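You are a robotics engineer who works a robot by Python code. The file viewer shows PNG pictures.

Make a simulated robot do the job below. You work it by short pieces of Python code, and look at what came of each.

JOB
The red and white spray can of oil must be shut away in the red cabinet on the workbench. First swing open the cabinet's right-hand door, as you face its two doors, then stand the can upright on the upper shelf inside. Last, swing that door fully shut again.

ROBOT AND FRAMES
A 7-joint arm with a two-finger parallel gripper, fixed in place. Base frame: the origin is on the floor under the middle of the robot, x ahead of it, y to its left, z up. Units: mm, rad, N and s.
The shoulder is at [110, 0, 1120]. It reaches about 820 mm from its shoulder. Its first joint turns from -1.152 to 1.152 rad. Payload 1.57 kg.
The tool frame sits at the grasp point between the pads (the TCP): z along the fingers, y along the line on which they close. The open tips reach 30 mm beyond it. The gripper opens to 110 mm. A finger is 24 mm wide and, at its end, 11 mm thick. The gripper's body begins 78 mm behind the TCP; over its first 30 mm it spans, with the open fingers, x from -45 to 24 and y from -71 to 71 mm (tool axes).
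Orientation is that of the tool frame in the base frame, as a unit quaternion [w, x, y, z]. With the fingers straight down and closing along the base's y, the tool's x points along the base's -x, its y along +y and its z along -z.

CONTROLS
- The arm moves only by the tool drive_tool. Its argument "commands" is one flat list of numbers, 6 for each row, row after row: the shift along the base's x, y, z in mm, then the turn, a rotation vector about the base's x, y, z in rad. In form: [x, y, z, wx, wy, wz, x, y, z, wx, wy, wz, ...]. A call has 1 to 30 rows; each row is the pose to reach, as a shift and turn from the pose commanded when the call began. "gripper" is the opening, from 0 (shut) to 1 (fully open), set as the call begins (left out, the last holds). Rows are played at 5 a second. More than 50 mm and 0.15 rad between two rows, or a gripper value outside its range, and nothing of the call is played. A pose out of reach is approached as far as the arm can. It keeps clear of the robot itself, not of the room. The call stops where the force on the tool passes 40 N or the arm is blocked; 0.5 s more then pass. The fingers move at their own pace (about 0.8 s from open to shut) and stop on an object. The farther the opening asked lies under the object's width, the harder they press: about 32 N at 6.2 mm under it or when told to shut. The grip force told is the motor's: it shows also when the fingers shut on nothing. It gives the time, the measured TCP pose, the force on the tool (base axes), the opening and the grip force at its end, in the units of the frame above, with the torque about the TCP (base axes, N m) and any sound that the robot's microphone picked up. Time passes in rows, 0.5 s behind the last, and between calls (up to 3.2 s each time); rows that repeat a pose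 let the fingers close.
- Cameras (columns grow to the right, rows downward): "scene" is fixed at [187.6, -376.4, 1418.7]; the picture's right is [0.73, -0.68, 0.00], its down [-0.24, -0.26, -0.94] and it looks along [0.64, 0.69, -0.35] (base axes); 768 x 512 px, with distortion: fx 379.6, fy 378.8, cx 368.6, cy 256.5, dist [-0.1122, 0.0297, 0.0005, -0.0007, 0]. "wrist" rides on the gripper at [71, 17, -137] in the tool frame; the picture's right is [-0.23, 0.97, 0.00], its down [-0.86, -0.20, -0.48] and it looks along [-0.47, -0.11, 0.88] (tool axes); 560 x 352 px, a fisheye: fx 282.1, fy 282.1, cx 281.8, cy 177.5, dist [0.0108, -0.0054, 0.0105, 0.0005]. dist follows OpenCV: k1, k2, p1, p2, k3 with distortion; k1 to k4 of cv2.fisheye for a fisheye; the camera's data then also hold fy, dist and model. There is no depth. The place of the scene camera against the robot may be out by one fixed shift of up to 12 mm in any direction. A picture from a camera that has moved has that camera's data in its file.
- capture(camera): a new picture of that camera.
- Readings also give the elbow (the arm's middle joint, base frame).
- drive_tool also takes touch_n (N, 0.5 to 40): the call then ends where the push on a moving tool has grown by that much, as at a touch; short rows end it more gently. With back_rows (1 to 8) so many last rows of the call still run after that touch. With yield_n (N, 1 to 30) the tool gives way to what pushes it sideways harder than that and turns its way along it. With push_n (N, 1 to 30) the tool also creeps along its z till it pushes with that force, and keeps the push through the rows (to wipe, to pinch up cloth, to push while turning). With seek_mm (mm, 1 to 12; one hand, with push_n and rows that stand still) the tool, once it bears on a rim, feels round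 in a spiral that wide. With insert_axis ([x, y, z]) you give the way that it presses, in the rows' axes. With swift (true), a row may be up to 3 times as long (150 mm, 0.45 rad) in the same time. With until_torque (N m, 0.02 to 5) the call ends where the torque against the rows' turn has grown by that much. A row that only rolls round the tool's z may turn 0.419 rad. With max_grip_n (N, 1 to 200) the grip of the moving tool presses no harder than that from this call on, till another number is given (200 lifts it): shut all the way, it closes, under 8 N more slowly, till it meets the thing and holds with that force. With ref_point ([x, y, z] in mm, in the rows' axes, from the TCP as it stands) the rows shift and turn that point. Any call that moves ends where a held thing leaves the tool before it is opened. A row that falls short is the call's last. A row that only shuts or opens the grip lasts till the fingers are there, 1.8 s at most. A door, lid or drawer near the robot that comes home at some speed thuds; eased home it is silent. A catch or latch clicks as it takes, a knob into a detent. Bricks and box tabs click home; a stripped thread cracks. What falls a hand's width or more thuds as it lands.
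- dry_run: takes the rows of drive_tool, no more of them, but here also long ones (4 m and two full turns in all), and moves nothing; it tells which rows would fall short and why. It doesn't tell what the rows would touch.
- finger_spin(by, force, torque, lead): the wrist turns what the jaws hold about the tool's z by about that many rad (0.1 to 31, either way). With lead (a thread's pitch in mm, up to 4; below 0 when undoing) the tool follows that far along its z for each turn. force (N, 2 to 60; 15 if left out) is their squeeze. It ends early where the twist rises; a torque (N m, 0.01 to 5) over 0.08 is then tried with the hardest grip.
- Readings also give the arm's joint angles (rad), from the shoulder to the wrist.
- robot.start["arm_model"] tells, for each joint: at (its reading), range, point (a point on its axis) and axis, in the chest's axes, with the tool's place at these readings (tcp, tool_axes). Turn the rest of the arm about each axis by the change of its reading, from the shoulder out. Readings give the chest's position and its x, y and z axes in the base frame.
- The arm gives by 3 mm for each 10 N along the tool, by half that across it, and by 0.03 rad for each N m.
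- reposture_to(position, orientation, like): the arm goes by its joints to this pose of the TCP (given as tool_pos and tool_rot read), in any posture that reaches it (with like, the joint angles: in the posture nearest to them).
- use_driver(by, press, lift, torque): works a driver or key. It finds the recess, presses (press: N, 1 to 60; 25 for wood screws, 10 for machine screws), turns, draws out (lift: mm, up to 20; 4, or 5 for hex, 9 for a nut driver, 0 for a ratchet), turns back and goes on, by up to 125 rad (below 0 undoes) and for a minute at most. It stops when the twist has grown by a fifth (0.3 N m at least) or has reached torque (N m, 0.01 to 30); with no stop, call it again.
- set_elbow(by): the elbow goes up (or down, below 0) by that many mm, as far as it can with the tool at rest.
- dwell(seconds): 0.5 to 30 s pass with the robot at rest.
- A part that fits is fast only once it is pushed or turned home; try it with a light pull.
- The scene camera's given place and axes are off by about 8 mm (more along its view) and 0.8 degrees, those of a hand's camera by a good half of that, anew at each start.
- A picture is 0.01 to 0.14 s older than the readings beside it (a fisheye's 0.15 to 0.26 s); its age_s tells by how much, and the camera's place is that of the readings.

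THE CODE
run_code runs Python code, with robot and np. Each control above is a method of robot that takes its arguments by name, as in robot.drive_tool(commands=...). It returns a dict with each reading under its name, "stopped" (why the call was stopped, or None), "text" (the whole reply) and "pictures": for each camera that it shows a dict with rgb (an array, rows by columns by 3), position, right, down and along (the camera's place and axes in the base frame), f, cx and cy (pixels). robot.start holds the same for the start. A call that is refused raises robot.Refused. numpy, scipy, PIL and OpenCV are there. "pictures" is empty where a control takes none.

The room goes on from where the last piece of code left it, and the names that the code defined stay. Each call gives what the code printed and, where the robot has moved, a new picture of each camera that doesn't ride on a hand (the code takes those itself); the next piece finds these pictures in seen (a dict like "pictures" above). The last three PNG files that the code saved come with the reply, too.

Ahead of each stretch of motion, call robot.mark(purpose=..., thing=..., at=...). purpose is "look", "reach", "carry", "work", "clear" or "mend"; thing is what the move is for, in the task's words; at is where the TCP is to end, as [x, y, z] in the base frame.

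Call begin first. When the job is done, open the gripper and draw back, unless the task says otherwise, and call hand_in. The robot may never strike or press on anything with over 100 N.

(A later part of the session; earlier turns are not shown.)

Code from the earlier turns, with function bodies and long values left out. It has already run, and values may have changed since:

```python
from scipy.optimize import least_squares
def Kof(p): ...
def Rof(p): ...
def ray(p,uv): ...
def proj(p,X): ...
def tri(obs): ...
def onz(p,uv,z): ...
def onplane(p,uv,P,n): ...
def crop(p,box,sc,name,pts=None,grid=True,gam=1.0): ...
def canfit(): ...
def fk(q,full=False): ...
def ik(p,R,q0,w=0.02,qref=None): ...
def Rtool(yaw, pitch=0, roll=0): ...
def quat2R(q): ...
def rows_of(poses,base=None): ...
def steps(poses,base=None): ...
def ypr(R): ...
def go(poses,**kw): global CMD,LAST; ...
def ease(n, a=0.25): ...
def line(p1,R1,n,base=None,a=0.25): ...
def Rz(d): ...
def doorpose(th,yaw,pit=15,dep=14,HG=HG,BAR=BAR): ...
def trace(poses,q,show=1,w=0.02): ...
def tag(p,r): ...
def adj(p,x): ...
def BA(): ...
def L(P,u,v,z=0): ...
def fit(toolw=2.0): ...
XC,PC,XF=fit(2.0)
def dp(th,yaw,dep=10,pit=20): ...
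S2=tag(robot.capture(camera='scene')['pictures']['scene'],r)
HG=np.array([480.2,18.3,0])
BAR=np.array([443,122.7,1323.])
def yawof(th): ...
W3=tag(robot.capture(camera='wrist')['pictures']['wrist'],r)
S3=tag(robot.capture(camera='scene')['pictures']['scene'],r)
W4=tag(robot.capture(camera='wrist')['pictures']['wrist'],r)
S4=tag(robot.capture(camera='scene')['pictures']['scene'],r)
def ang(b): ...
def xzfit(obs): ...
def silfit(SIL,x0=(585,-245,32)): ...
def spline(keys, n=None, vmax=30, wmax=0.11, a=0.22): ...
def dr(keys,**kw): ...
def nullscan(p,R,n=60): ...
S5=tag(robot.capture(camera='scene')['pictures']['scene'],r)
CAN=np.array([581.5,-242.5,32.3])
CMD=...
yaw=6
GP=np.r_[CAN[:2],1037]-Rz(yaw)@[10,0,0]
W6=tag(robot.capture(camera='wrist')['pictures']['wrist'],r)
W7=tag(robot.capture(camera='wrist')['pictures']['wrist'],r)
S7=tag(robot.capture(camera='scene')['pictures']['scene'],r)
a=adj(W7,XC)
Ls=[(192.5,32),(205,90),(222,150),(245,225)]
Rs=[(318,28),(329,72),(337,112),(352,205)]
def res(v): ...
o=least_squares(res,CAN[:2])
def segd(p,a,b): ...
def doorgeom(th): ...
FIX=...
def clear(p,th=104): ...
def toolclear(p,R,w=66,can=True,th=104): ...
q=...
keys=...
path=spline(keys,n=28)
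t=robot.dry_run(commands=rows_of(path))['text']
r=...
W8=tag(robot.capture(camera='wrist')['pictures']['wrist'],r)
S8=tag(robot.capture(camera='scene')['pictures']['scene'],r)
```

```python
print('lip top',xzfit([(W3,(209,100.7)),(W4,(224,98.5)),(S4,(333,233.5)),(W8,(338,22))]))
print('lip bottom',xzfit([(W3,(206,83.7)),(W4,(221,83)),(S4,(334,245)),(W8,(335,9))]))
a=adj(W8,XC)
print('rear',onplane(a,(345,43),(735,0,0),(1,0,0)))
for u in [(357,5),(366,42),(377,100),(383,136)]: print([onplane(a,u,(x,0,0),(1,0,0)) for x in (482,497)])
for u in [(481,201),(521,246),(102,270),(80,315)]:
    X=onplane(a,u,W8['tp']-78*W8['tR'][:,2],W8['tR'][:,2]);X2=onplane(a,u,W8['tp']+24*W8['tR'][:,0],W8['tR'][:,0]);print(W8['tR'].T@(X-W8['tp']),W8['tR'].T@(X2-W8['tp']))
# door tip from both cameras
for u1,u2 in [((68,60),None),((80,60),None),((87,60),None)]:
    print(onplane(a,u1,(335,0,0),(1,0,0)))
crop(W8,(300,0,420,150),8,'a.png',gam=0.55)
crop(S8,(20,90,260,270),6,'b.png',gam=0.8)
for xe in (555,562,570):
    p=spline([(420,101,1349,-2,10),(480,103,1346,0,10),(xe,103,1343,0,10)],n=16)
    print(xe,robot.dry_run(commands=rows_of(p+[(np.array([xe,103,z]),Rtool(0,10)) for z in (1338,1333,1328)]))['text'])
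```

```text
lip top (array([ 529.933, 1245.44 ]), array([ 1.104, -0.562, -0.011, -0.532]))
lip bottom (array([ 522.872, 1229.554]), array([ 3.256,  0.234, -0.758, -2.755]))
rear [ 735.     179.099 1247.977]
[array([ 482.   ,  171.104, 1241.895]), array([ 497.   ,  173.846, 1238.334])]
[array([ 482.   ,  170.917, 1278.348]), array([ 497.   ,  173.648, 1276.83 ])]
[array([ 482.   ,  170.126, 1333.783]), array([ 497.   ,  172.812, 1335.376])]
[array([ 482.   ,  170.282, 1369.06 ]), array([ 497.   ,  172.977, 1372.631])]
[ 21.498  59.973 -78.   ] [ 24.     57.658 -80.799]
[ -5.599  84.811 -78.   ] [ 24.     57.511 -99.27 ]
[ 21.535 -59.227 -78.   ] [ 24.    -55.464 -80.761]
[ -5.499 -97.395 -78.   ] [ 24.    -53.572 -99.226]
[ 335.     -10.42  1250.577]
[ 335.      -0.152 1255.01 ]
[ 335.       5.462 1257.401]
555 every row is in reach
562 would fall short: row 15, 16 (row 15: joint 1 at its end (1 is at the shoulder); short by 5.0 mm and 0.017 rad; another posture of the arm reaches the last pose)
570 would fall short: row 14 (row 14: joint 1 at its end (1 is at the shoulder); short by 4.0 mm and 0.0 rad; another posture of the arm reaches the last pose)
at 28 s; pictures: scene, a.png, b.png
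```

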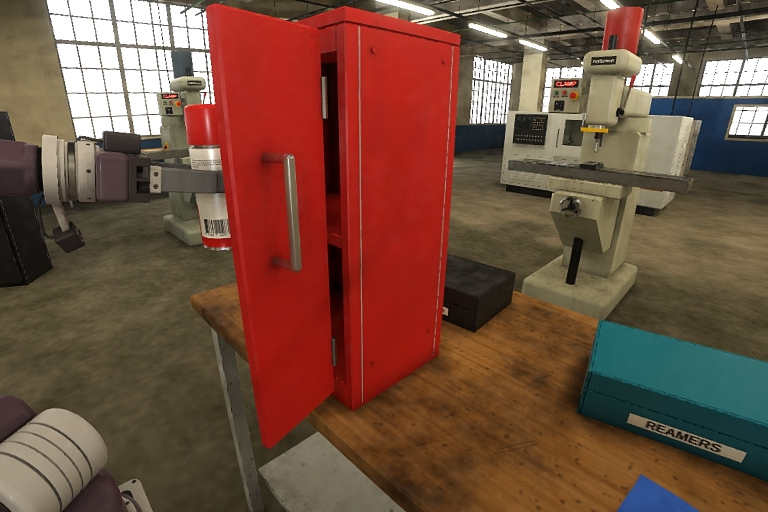

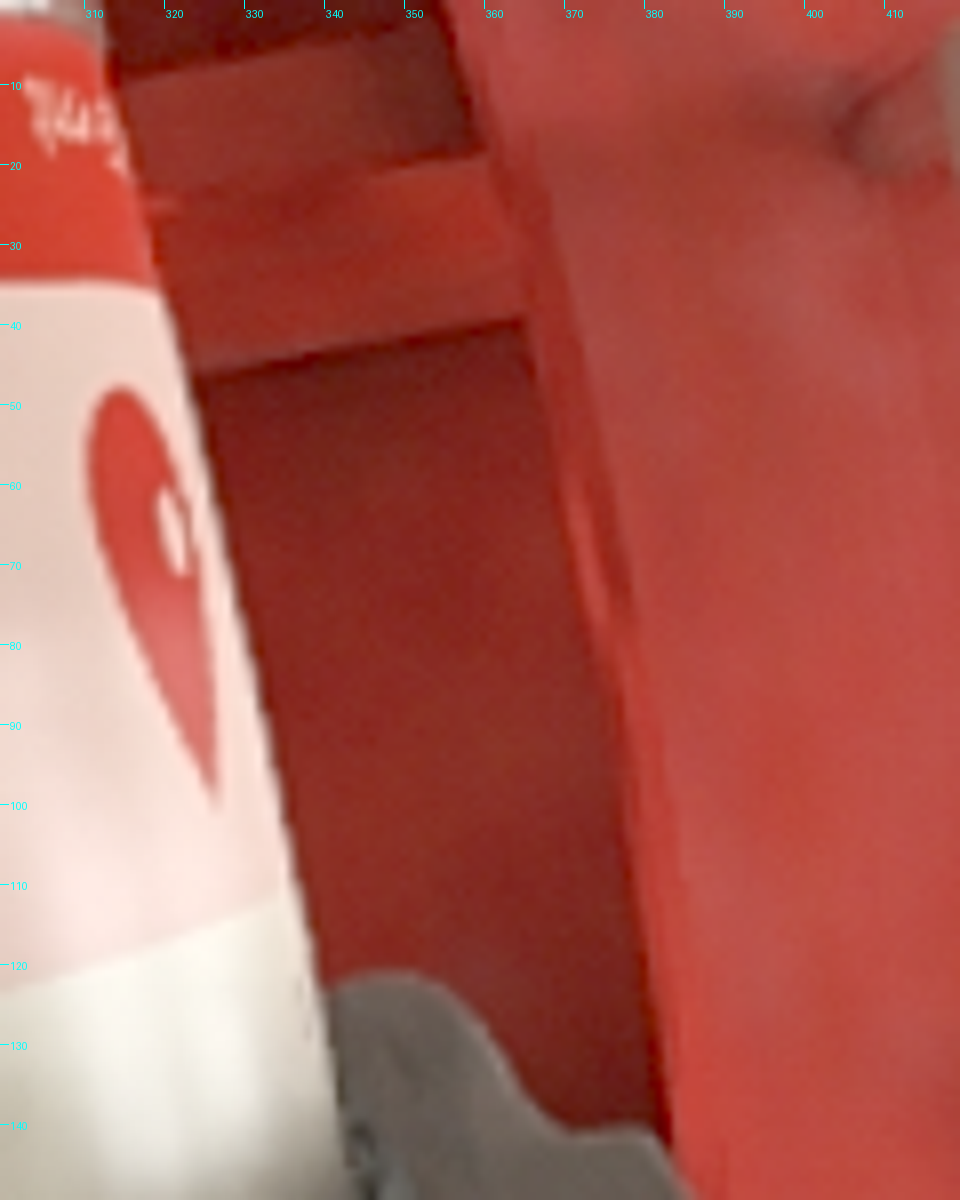

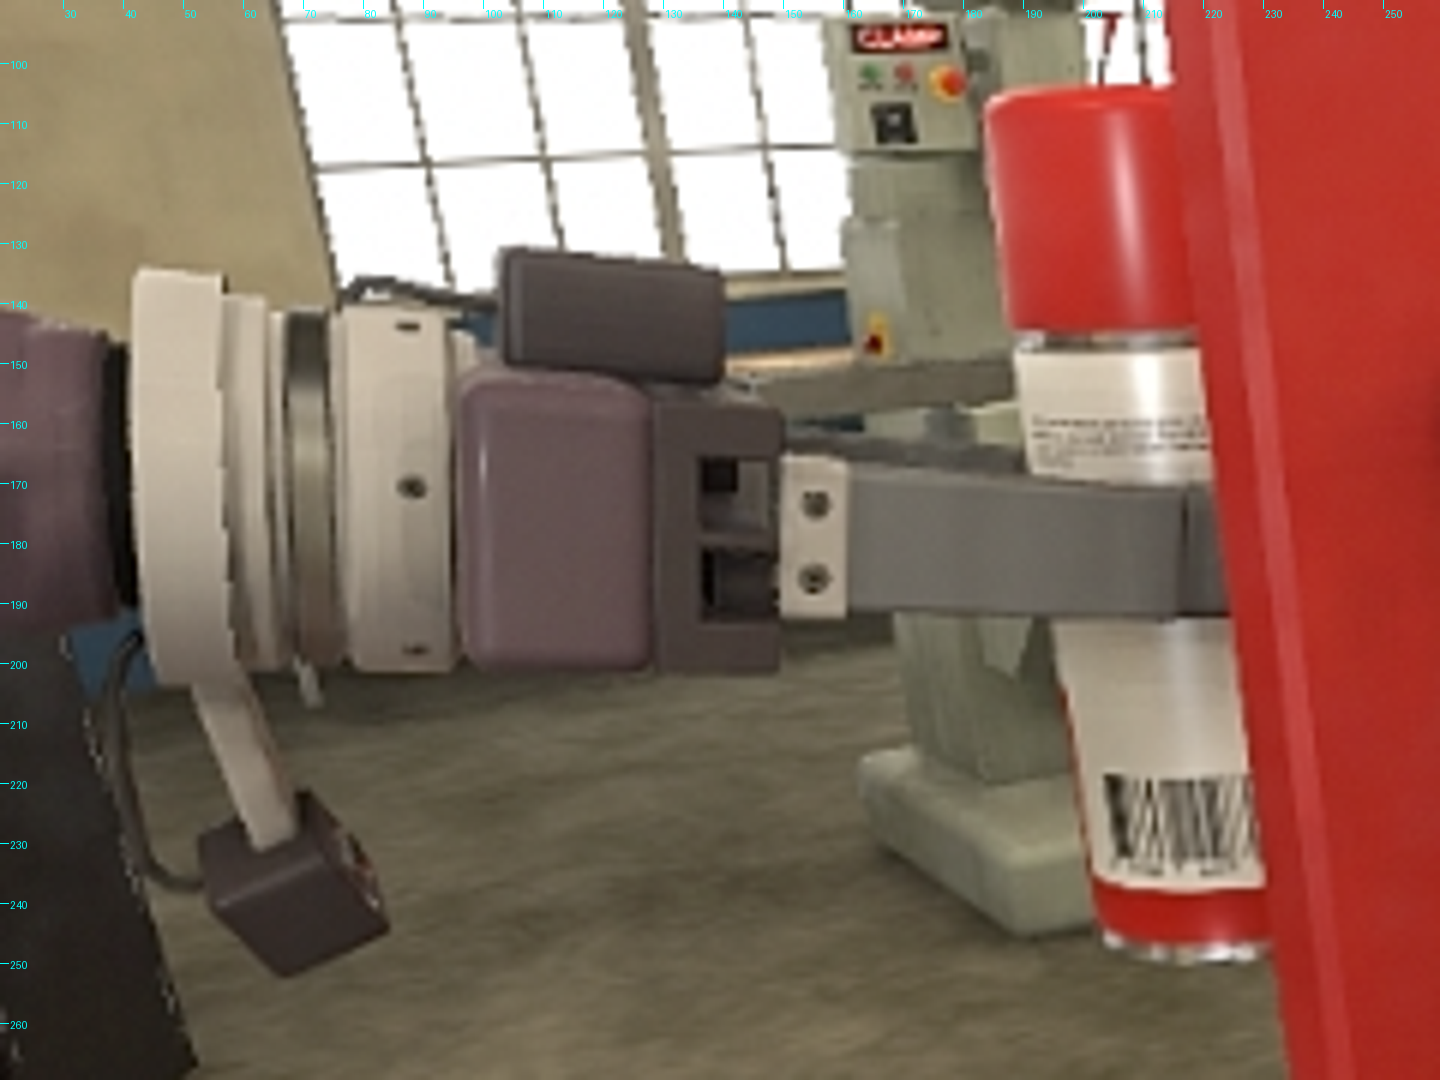

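```python
def doorgeom(th):
    f=lambda u,v:(HG+Rz(th)@np.array([u,v,0]))[:2]
    return [(f(2,1),f(2,151)),(f(2,151),f(21,151)),(f(21,151),f(21,1)),(f(-43,104.4),f(2,104.4))]
def yline(x,yf): return 104.5+(x-483)*np.tan(np.radians(yf))
Qn=np.array(r['joint angles'])
for yf in (3,5,7):
  for xe in (564,570):
    p=spline([(420,yline(420,yf),1349,yf-2,10),(480,yline(480,yf),1346,yf,10),(xe,yline(xe,yf),1343,yf,10)],n=18,a=0.35)
    p2=[(np.array([xe,yline(xe,yf),z]),Rtool(yf,10)) for z in (1338,1333,1328)]
    print(yf,xe,robot.dry_run(commands=rows_of(p+p2))['text'][:110],np.min([toolclear(*k) for k in p],0))
    if xe==564: trace(p+p2,Qn,5)
```

```text
3 564 every row is in reach [ 9.555 32.759]
[ 358.   93. 1352.] [ 0.93 -1.12  0.47  2.14  1.07  0.74 -0.54] 0.0 0.0 el [ -55.  242. 1287.] wr [ 126.  115. 1393.]
[ 407.  100. 1350.] [ 0.91 -0.93  0.59  2.13  1.25  0.59 -0.76] 0.0 0.0 el [ -37.  211. 1338.] wr [ 174.   99. 1391.]
[ 487.  105. 1346.] [ 1.01 -0.66  0.82  2.03  1.49  0.4  -1.05] 0.0 0.0 el [  24.  173. 1396.] wr [ 254.   92. 1387.]
[ 554.  108. 1343.] [ 1.12 -0.37  1.16  1.88  1.54  0.09 -1.21] 0.0 0.0 el [  83.  111. 1437.] wr [ 321.   96. 1384.]
[ 564.  109. 1328.] [ 0.96 -0.15  1.28  1.91  1.27 -0.25 -1.06] 0.0 0.0 el [ 106.   50. 1453.] wr [ 331.   97. 1369.]
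3 570 every row is in reach [ 9.569 32.625]
5 564 every row is in reach [ 9.178 32.305]
[ 358.   92. 1352.] [ 0.93 -1.12  0.47  2.14  1.07  0.74 -0.54] 0.0 0.0 el [ -56.  241. 1288.] wr [ 125.  114. 1393.]
[ 404.   97. 1350.] [ 0.86 -0.9   0.56  2.14  1.26  0.58 -0.81] 0.0 0.0 el [ -43.  199. 1345.] wr [ 171.   90. 1391.]
[ 485.  105. 1346.] [ 0.94 -0.62  0.79  2.04  1.52  0.38 -1.13] 0.0 0.0 el [  20.  156. 1405.] wr [ 253.   84. 1387.]
[ 554.  111. 1343.] [ 1.12 -0.37  1.12  1.88  1.66  0.16 -1.35] 0.0 0.0 el [  83.  109. 1438.] wr [ 321.   90. 1384.]
[ 564.  112. 1328.] [ 1.12 -0.26  1.13  1.96  2.35  0.18 -2.14] 0.1 0.0 el [  99.   77. 1448.] wr [ 331.   91. 1369.]
5 570 every row is in reach [ 9.073 32.085]
7 564 every row is in reach [ 8.497 31.347]
[ 357.   92. 1352.] [ 0.93 -1.12  0.46  2.14  1.07  0.74 -0.55] 0.0 0.0 el [ -56.  241. 1288.] wr [ 125.  114. 1393.]
[ 401.   95. 1350.] [ 0.82 -0.88  0.53  2.16  1.27  0.58 -0.85] 0.0 0.0 el [ -49.  188. 1351.] wr [ 168.   82. 1391.]
[ 483.  105. 1346.] [ 0.88 -0.58  0.75  2.05  1.55  0.38 -1.2 ] 0.0 0.0 el [  17.  140. 1412.] wr [ 252.   76. 1387.]
[ 553.  113. 1343.] [ 1.12 -0.36  1.1   1.89  1.72  0.21 -1.43] 0.0 0.0 el [  84.  106. 1439.] wr [ 322.   85. 1384.]
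[ 564.  114. 1328.] [ 1.12 -0.25  1.13  1.95  2.24  0.2  -2.05] 0.1 0.0 el [ 100.   75. 1448.] wr [ 332.   86. 1369.]
7 570 every row is in reach [ 8.523 31.335]
at 28 s; pictures: scene
```

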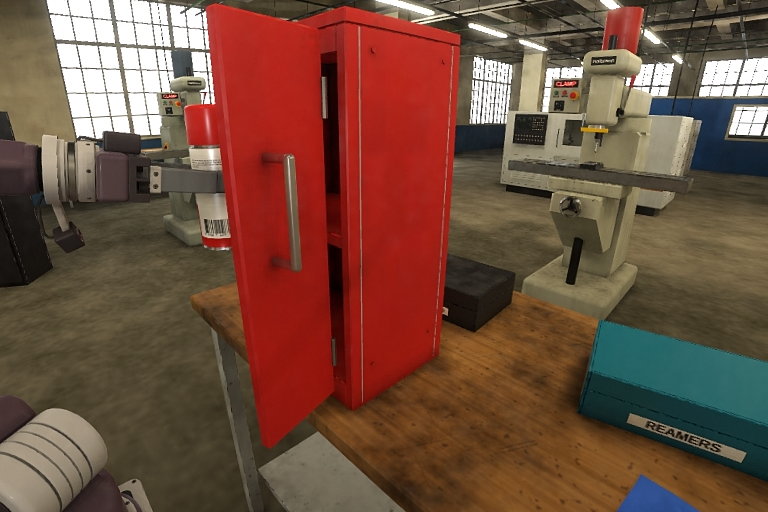

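```python
for nm,S_,q in [('a',S4,[-1.112,-0.864,-0.929,1.791,0.248,1.061,-0.962]),('b',S2,[0.45,-0.6,0.838,2.274,-0.55,0.201,1.051]),('c',S3,[-1.126,-1.059,-0.545,2.117,-0.25,0.77,-0.257])]:
    _,_,P,A=fk(np.array(q),True);a=adj(S_,XC)
    pts=[proj(a,P[5]+A[5]*t) for t in (-60,-40,-20,0,20,40,60,80)]
    print(P[5],A[5],np.linalg.norm(P[5]-a['position']),np.round(pts).tolist())
    crop(S_,(0,0,400,300),3,nm+'.png',pts=pts)
```

```text
[ 261.471 -237.921 1407.589] [-0.33   0.545  0.77 ] 173.65847081136374 [[356.0, 263.0], [328.0, 227.0], [300.0, 191.0], [271.0, 155.0], [243.0, 119.0], [214.0, 83.0], [187.0, 48.0], [159.0, 13.0]]
[ 210.746  124.659 1408.433] [-0.298  0.498 -0.814] 515.7473800041688 [[77.0, 90.0], [73.0, 107.0], [69.0, 124.0], [65.0, 140.0], [62.0, 155.0], [59.0, 170.0], [56.0, 184.0], [53.0, 197.0]]
[ 213.55  -178.244 1407.859] [-0.646  0.725  0.239] 214.75240083558137 [[238.0, 185.0], [198.0, 175.0], [160.0, 166.0], [122.0, 156.0], [86.0, 147.0], [51.0, 139.0], [16.0, 130.0], [-19.0, 121.0]]
at 28 s; pictures: a.png, b.png, c.png
```

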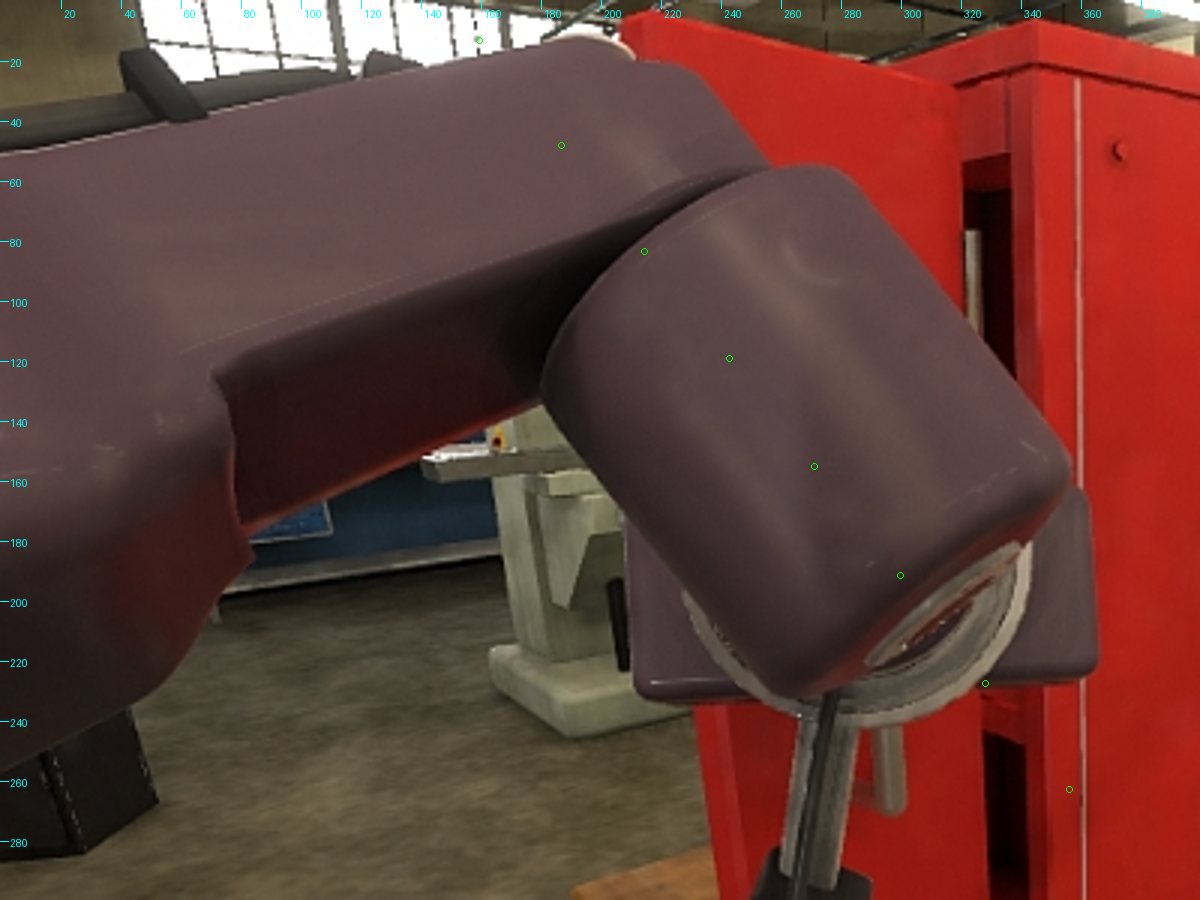

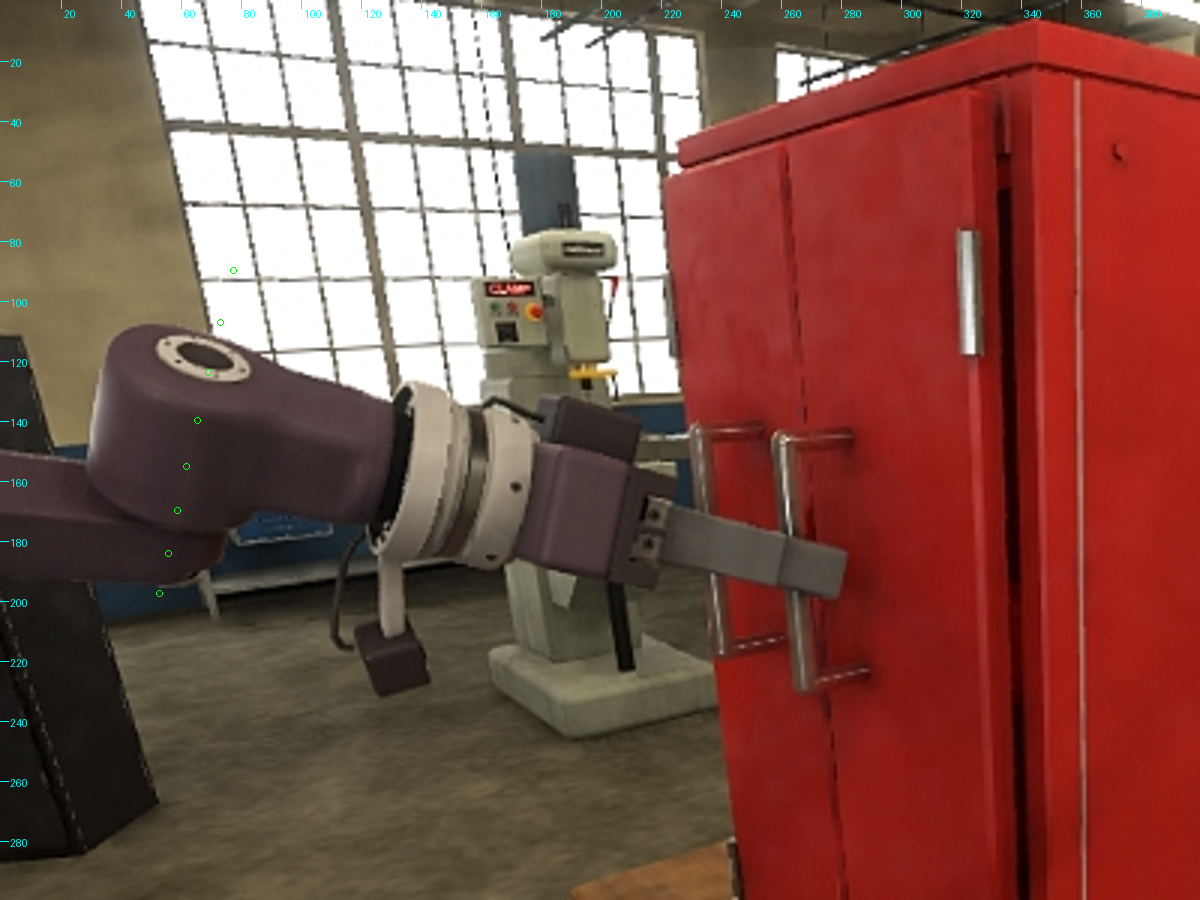

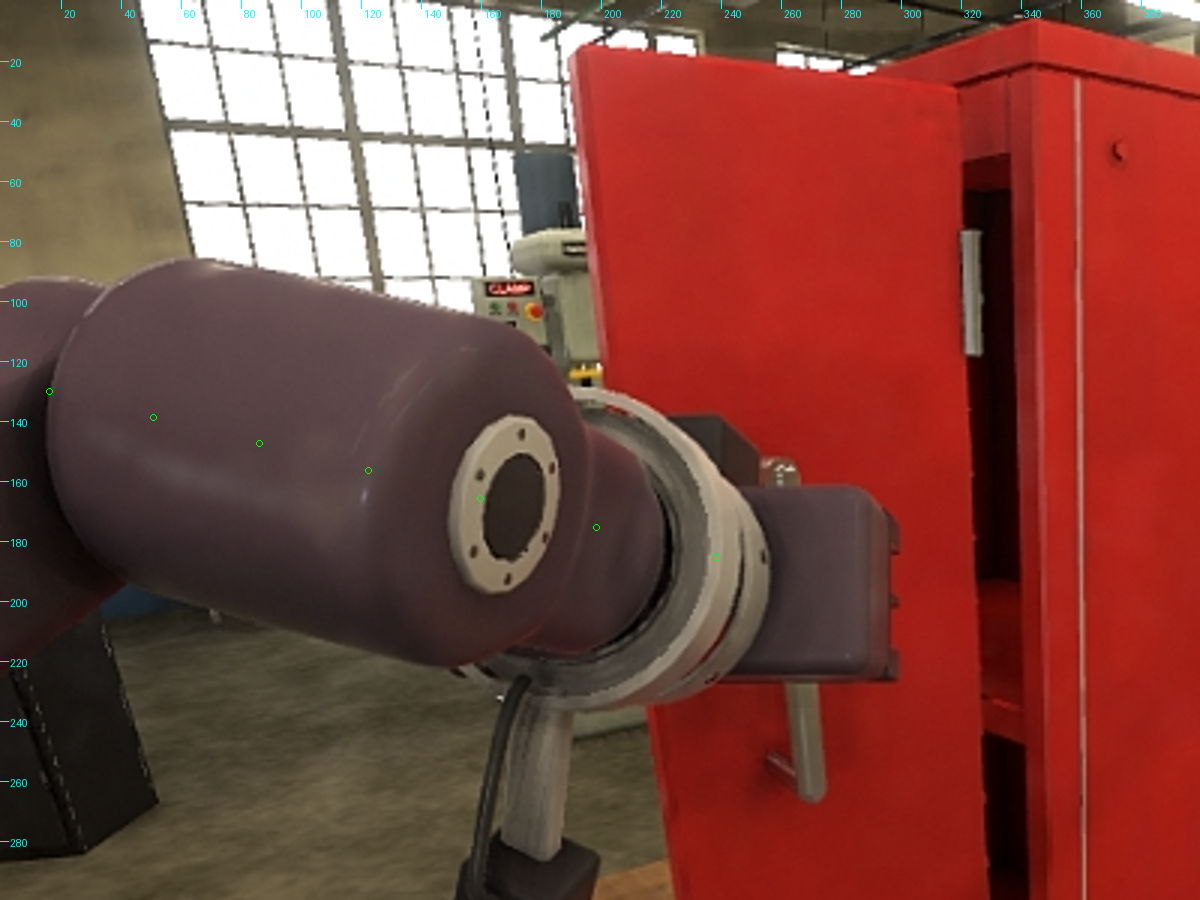

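```python
yf=3;xe=567
path=spline([(420,yline(420,yf),1350,yf-2,10),(480,yline(480,yf),1348,yf,10),(xe,yline(xe,yf),1345,yf,10)],n=18,a=0.35)
t=robot.dry_run(commands=rows_of(path))['text'];print(t,steps(path).max(0))
if 'every row' in t:
    robot.mark(purpose='carry',thing='red and white spray can of oil',at=[xe,float(yline(xe,yf)),1333])
    r=go(path)
W9=tag(robot.capture(camera='wrist')['pictures']['wrist'],r)
S9=tag(robot.capture(camera='scene')['pictures']['scene'],r)
crop(W9,(0,0,560,352),3,'a.png',gam=0.7)
crop(S9,(300,100,380,270),7,'b.png',gam=0.6)
print(robot.dry_run(commands=rows_of([(np.array([xe,yline(xe,yf),z]),Rtool(yf,10)) for z in np.arange(1342,1324,-3)]))['text'])
```

```text
every row is in reach [16.532  0.024]
clock: 32.8
tool_pos: [566.8, 110.7, 1344.1]
tool_rot: [0.643, -0.025, 0.765, 0.022]
force: [0.5, -1.0, -3.0]
ft_torque: [-0.04, 0.04, -0.01]
width: 65.5
grasp_force: 31.5
joint angles: [1.107, -0.26, 1.264, 1.843, 1.443, -0.035, -1.183]
elbow: [96.0, 82.3, 1444.5]
joints allow a turn about the tool's z of: [5.585, -1.745]
chest position: [109.5, -0.0, 1119.2]
chest axes: [[1.0, 0.0, 0.0], [0.0, 1.0, 0.0], [0.0, 0.0, 1.0]]
stopped: None ypr [3.831 9.901 0.088]
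every row is in reach
at 33 s; pictures: scene, a.png, b.png
```

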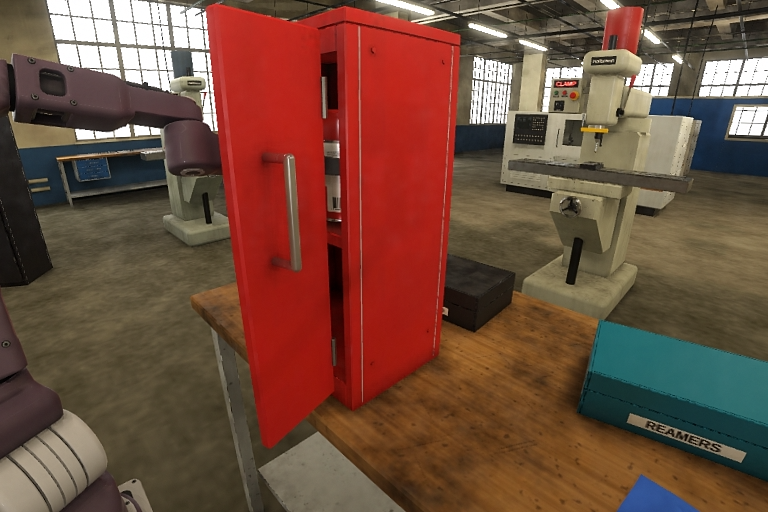

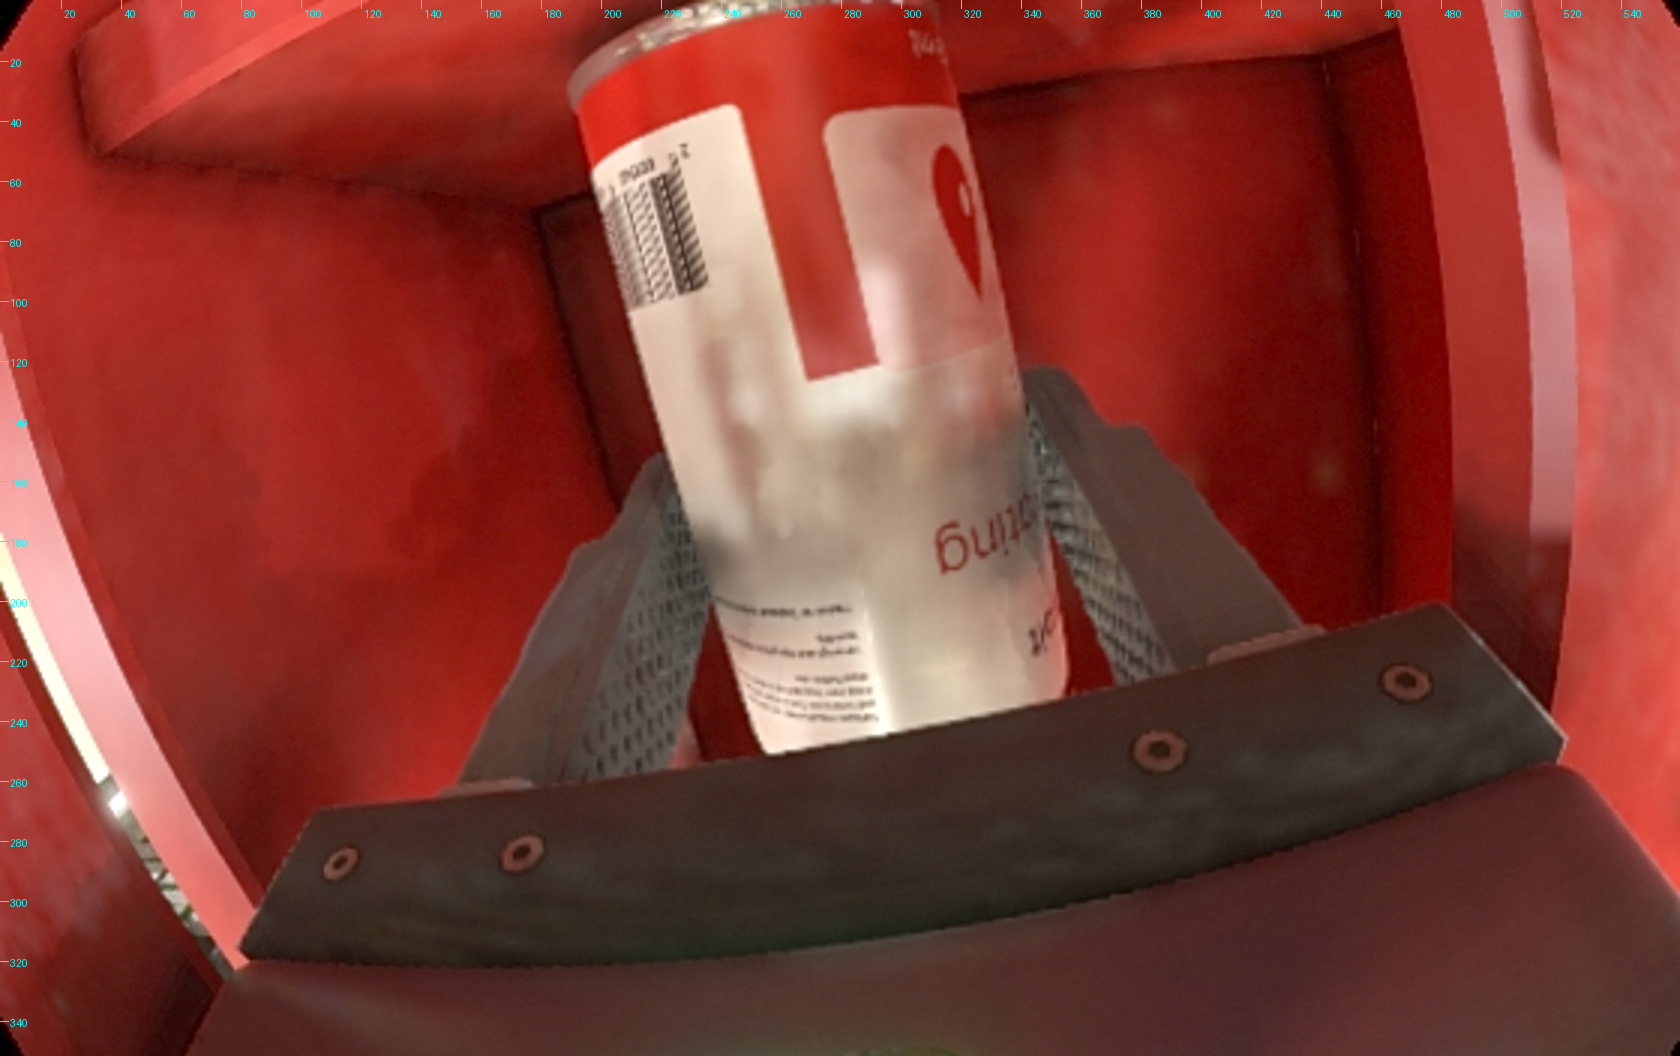

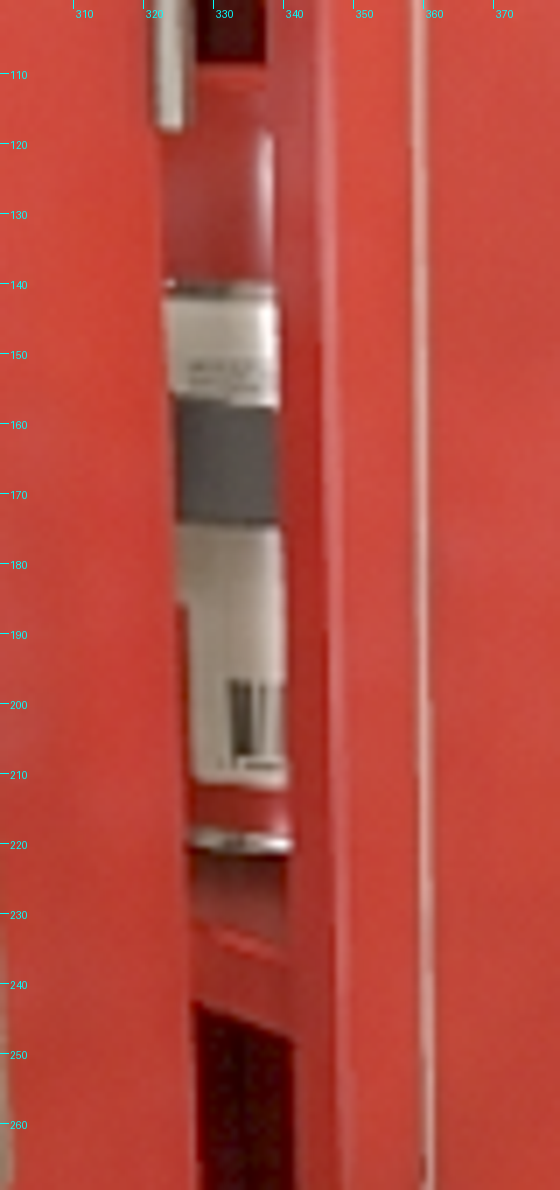

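```python
a=adj(W9,XC);print('shelf front',[onz(a,u,1245.5) for u in [(36,51),(70,29),(120,2)]],'corners',[onz(a,u,1245.5) for u in [(179,69),(441,18)]])
path=[(np.array([xe,yline(xe,yf),z]),Rtool(yf,10)) for z in [1341,1338,1336,1334.5,1333,1331.5,1330,1328.5,1327]]
r=go(path,touch_n=3.5)
W10=tag(robot.capture(camera='wrist')['pictures']['wrist'],r)
S10=tag(robot.capture(camera='scene')['pictures']['scene'],r)
crop(W10,(0,0,560,352),2,'a.png',gam=0.7)
crop(S10,(300,100,380,270),7,'b.png',gam=0.6)
```

```text
shelf front [array([ 527.637,   13.296, 1245.5  ]), array([ 527.378,   36.452, 1245.5  ]), array([ 527.268,   63.408, 1245.5  ])] corners [array([ 742.684,   13.658, 1245.5  ]), array([ 740.298,  336.354, 1245.5  ])]
clock: 34.1
tool_pos: [566.4, 110.2, 1337.6]
tool_rot: [0.642, -0.025, 0.766, 0.022]
force: [0.1, 1.3, 0.2]
ft_torque: [0.03, 0.03, 0.04]
width: 65.5
grasp_force: 32.2
joint angles: [0.937, -0.15, 1.232, 1.871, 1.354, -0.199, -1.169]
elbow: [107.4, 49.1, 1453.1]
joints allow a turn about the tool's z of: [4.189, -2.094]
chest position: [109.5, -0.0, 1119.2]
chest axes: [[1.0, 0.0, 0.0], [0.0, 1.0, 0.0], [0.0, 0.0, 1.0]]
stopped in row 4: the force on the tool changed by as much as was asked; the commanded pose now lies on the row's line, as far along as the tool got
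stopped: stopped in row 4: the force on the tool changed by as much as was asked; the commanded pose now lies on the row's line, as far along as the tool got ypr [ 3.832 10.063  0.093]
at 34 s; pictures: scene, a.png, b.png
```

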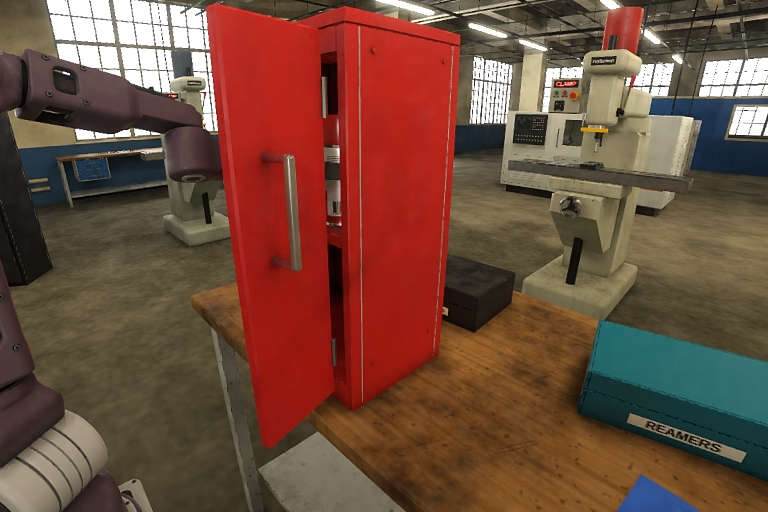

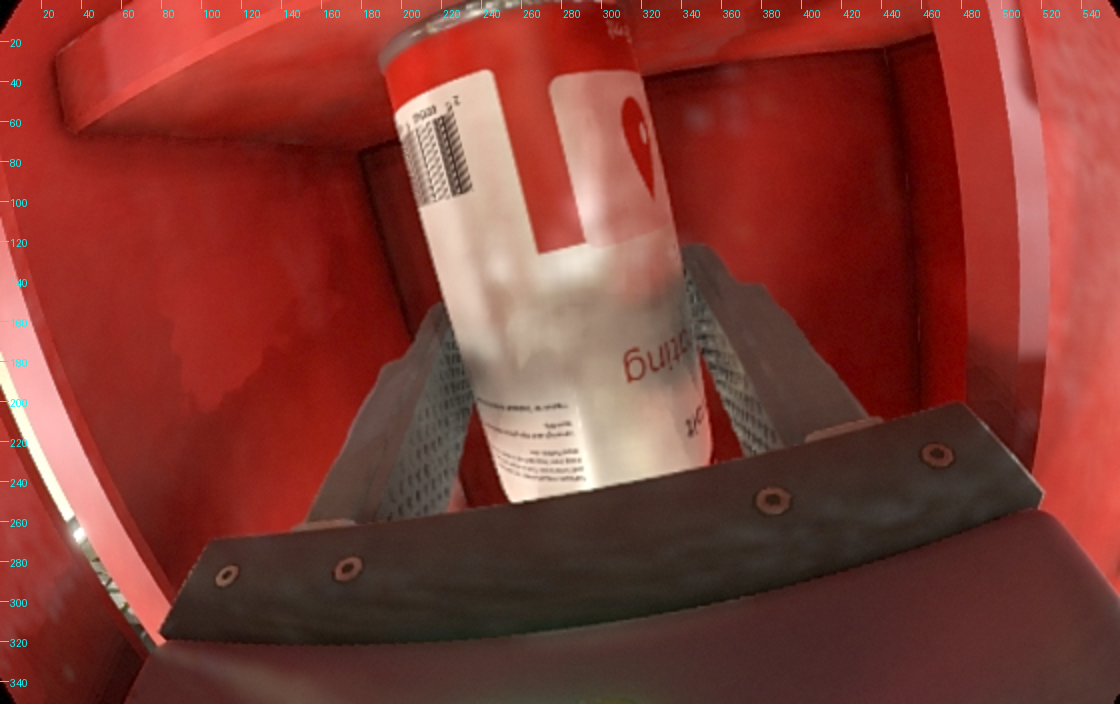

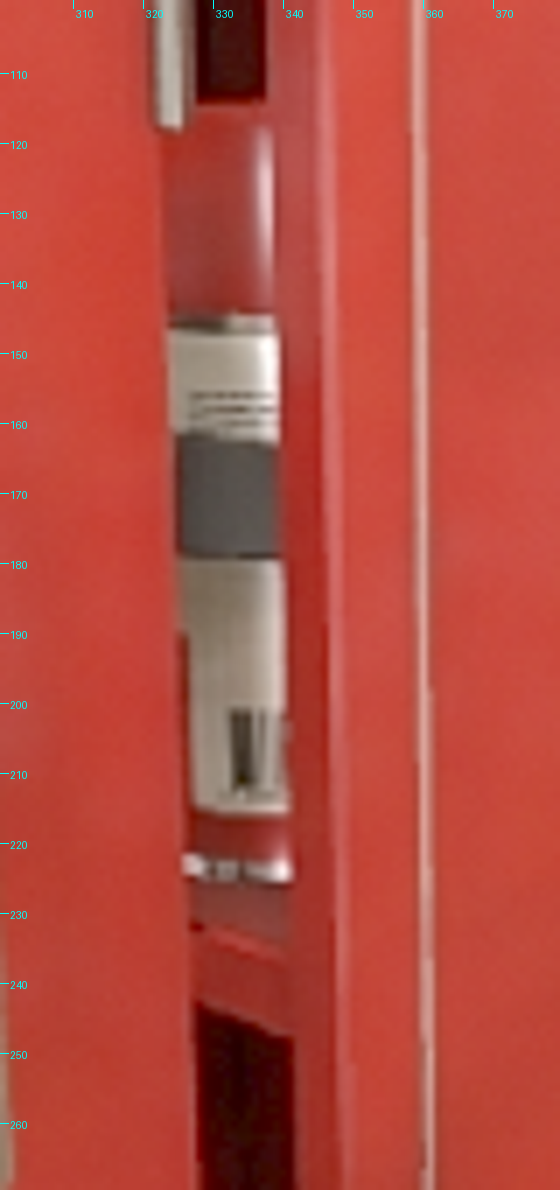

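```python
robot.mark(purpose='clear',thing='red and white spray can of oil',at=[420,float(yline(420,yf)),1340])
r=go([tuple(CMD)],gripper=0.76)
path=spline([(520,yline(520,yf)+0.5,1339,yf,10),(415,yline(415,yf),1340,yf,10)],n=11,a=0.35)
t=robot.dry_run(commands=rows_of(path))['text'];print(t,steps(path).max(0))
if 'every row' in t: r=go(path)
W11=tag(robot.capture(camera='wrist')['pictures']['wrist'],r)
S11=tag(robot.capture(camera='scene')['pictures']['scene'],r)
crop(W11,(0,0,560,352),3,'a.png',gam=0.7)
```

```text
clock: 34.9
tool_pos: [566.3, 110.2, 1337.5]
tool_rot: [0.643, -0.025, 0.765, 0.022]
force: [0.1, -1.0, -0.1]
mean force: [0.38, 0.38, 0.6]
ft_torque: [0.02, 0.02, 0.03]
width: 83.5
grasp_force: 0.2
joint angles: [0.979, -0.168, 1.258, 1.871, 1.337, -0.18, -1.138]
elbow: [103.0, 53.4, 1452.7]
joints allow a turn about the tool's z of: [4.189, -2.094]
chest position: [109.5, -0.0, 1119.2]
chest axes: [[1.0, 0.0, 0.0], [0.0, 1.0, 0.0], [0.0, 0.0, 1.0]]
stopped: None ypr [3.831 9.901 0.088]
every row is in reach [18.484  0.005]
clock: 37.4
tool_pos: [415.8, 100.8, 1339.4]
tool_rot: [0.643, -0.018, 0.765, 0.015]
force: [0.0, -0.6, 0.6]
ft_torque: [-0.03, -0.02, 0.05]
width: 83.5
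grasp_force: 0.1
joint angles: [0.735, -0.815, 0.627, 2.176, 1.241, 0.387, -0.81]
elbow: [-48.3, 165.6, 1366.1]
joints allow a turn about the tool's z of: [4.014, -4.538]
chest position: [109.5, -0.0, 1119.2]
chest axes: [[1.0, 0.0, 0.0], [0.0, 1.0, 0.0], [0.0, 0.0, 1.0]]
stopped: None ypr [ 2.684  9.905 -0.012]
at 37 s; pictures: scene, a.png
```

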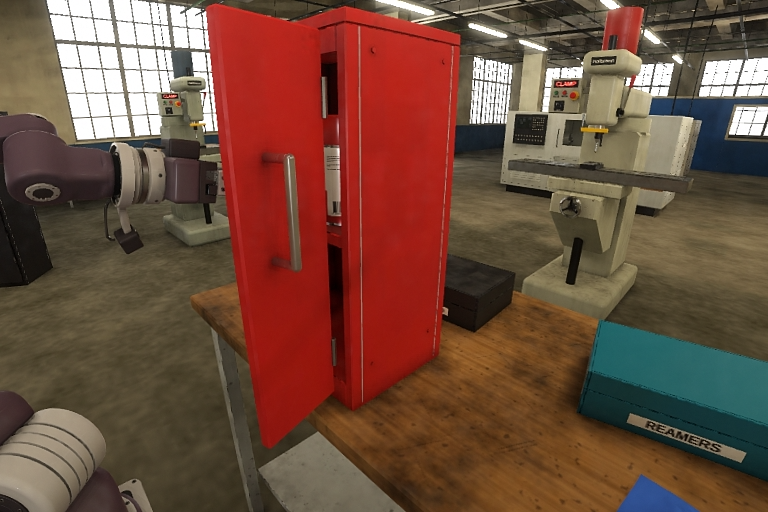

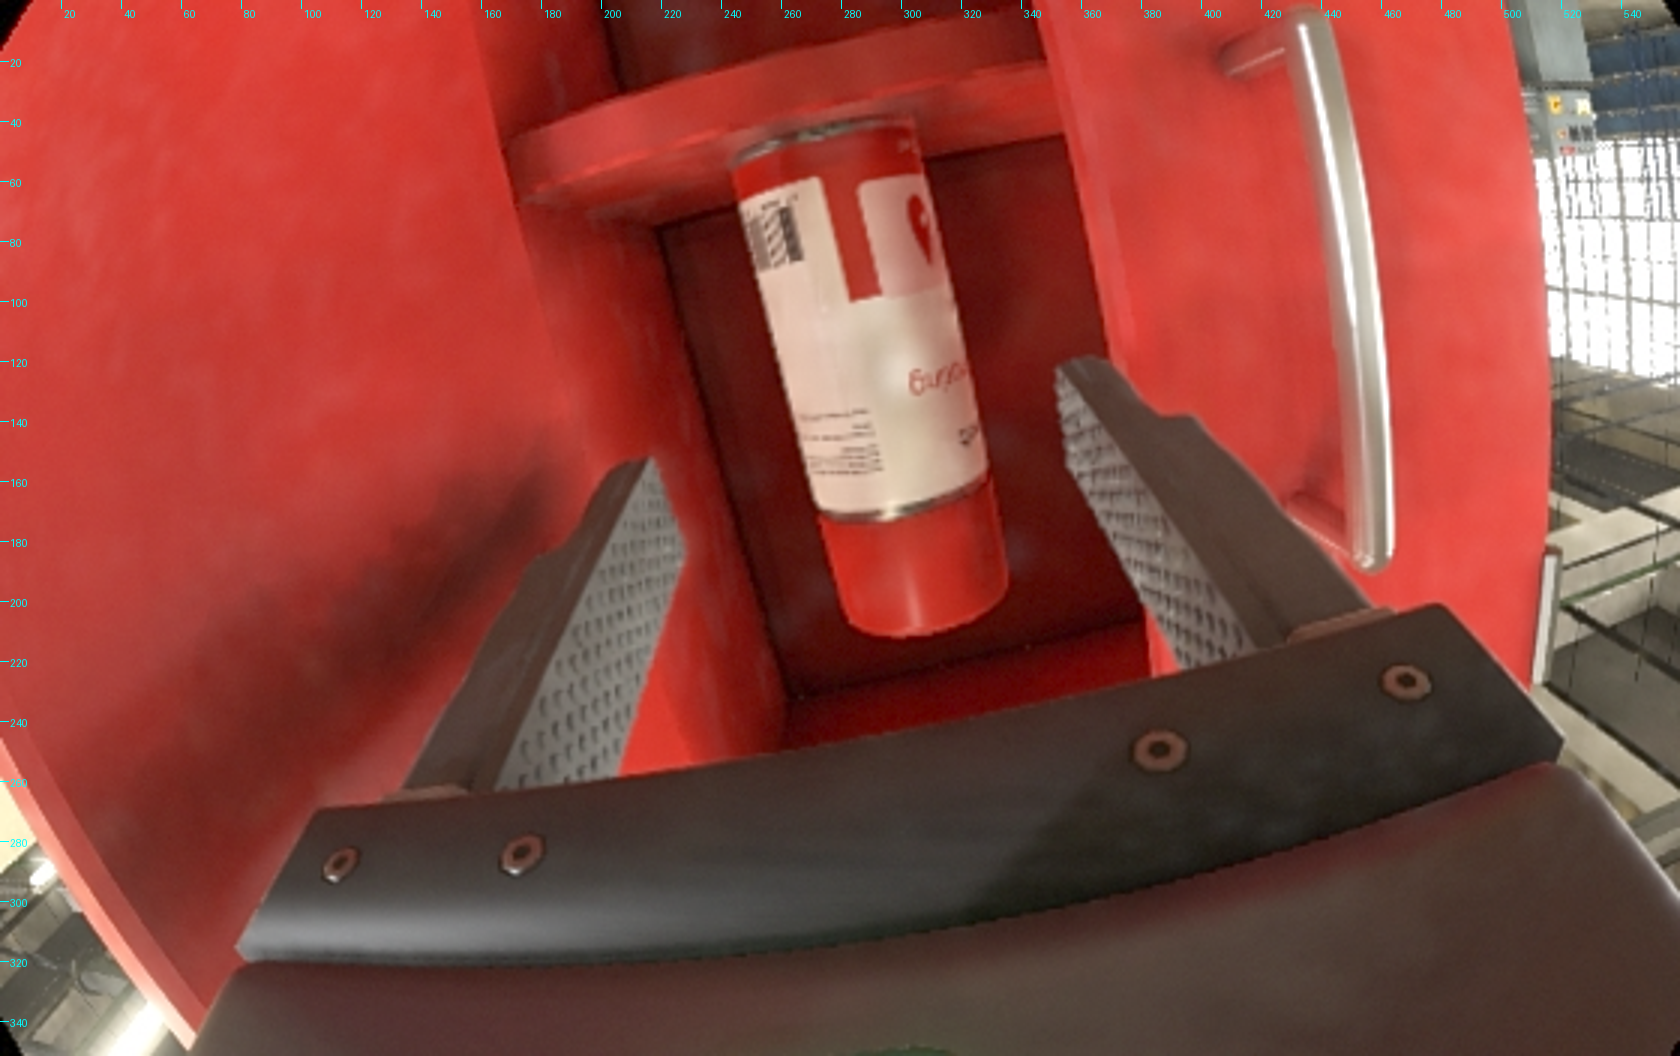

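```python
a=adj(S11,XC)
for th in (102,103,104,105):
    b=HG+Rz(th)@(BAR-HG);print(th,b,proj(a,[[b[0],b[1],1383.7],[b[0],b[1],1262.9]]).ravel())
b=HG+Rz(104)@(BAR-HG)
crop(S11,(250,140,330,290),7,'a.png',pts=proj(a,[[b[0],b[1],1383.7],[b[0],b[1],1262.9]]))
print(np.abs(S11['rgb'][:200,200:320].astype(int)-S5['rgb'][:200,200:320]).mean())
Qn=np.array(r['joint angles'])
gp=dp(104,57,dep=12);pre=gp[0]-50*Rz(57)@np.array([1,0,0])+[0,0,2];print(gp[0],pre)
keys=[(320,82,1339,6,11),(268,25,1337,15,14),(268,-45,1334,32,17),(308,-92,1331,49,19.5),(*pre,57,20)]
path=spline(keys,vmax=30,wmax=0.1);print(len(path),steps(path).max(0))
q=Qn
for p,R in path:
    q,e,er=ik(p,R,q);P=fk(q,True)[2];print(np.round(p),np.round(q,2),round(e,1),'el',np.round(P[3]),np.round(toolclear(p,R,30,False)[0]))
print(robot.dry_run(commands=rows_of(path+[gp]+[dp(t,yawof(t),12) for t in (90,75,60,45,30,15,0)]))['text'])
```

```text
102 [ 385.816  -39.793 1323.   ] [285.044 157.099 292.765 265.672]
103 [ 386.844  -41.431 1323.   ] [286.74  157.126 294.319 265.837]
104 [ 387.901  -43.052 1323.   ] [288.456 157.15  295.89  265.993]
105 [ 388.985  -44.653 1323.   ] [290.192 157.171 297.477 266.137]
2.500986111111111
[ 381.759  -52.509 1327.104] [ 354.527  -94.442 1329.104]
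20 [27.628  0.08 ]
[ 407.  101. 1340.] [ 0.72 -0.84  0.6   2.18  1.22  0.41 -0.8 ] 0.0 el [ -57.  167. 1361.] 36.0
[ 393.  100. 1340.] [ 0.71 -0.88  0.56  2.2   1.19  0.46 -0.76] 0.0 el [ -68.  171. 1350.] 38.0
[ 373.   97. 1340.] [ 0.68 -0.94  0.49  2.22  1.14  0.52 -0.73] 0.0 el [ -83.  173. 1336.] 43.0
[ 347.   91. 1339.] [ 0.64 -1.    0.4   2.24  1.07  0.6  -0.7 ] 0.0 el [-102.  170. 1321.] 50.0
[ 321.   82. 1339.] [ 0.58 -1.05  0.3   2.25  1.    0.69 -0.69] 0.0 el [-120.  161. 1308.] 48.0
[ 299.   69. 1339.] [ 0.52 -1.08  0.19  2.26  0.93  0.76 -0.7 ] 0.0 el [-135.  145. 1302.] 42.0
[ 281.   52. 1338.] [ 0.44 -1.08  0.07  2.25  0.85  0.82 -0.73] 0.0 el [-147.  122. 1302.] 32.0
[ 269.   32. 1337.] [ 0.34 -1.06 -0.05  2.24  0.79  0.88 -0.78] 0.0 el [-154.   93. 1308.] 25.0
[ 268.   12. 1337.] [ 0.23 -1.01 -0.16  2.22  0.74  0.9  -0.85] 0.0 el [-155.   58. 1321.] 23.0
[ 268.   -6. 1336.] [ 0.12 -0.97 -0.28  2.19  0.69  0.94 -0.91] 0.0 el [-152.   23. 1331.] 26.0
[ 268.  -24. 1335.] [-0.   -0.94 -0.4   2.14  0.64  0.98 -0.96] 0.0 el [-147.  -11. 1338.] 30.0
[ 268.  -40. 1334.] [-0.12 -0.91 -0.51  2.09  0.59  1.04 -1.  ] 0.0 el [-139.  -43. 1343.] 38.0
[ 270.  -55. 1333.] [-0.24 -0.9  -0.61  2.03  0.55  1.11 -1.03] 0.0 el [-128.  -75. 1347.] 47.0
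[ 278.  -70. 1333.] [-0.37 -0.87 -0.71  1.96  0.51  1.16 -1.06] 0.0 el [-112. -106. 1351.] 49.0
[ 290.  -83. 1332.] [-0.51 -0.85 -0.8   1.89  0.47  1.2  -1.09] 0.0 el [ -91. -135. 1355.] 46.0
[ 305.  -91. 1331.] [-0.66 -0.84 -0.89  1.82  0.43  1.24 -1.11] 0.0 el [ -67. -162. 1357.] 43.0
[ 322.  -93. 1330.] [-0.79 -0.83 -0.95  1.76  0.41  1.26 -1.12] 0.0 el [ -42. -183. 1359.] 38.0
[ 337.  -94. 1330.] [-0.89 -0.82 -1.    1.72  0.39  1.27 -1.13] 0.0 el [ -21. -197. 1360.] 36.0
[ 348.  -94. 1329.] [-0.96 -0.81 -1.04  1.69  0.38  1.28 -1.13] 0.0 el [  -7. -206. 1360.] 33.0
[ 355.  -94. 1329.] [-1.   -0.81 -1.06  1.67  0.37  1.28 -1.13] 0.0 el [   1. -210. 1360.] 33.0
every row is in reach
at 37 s; pictures: scene, a.png
```

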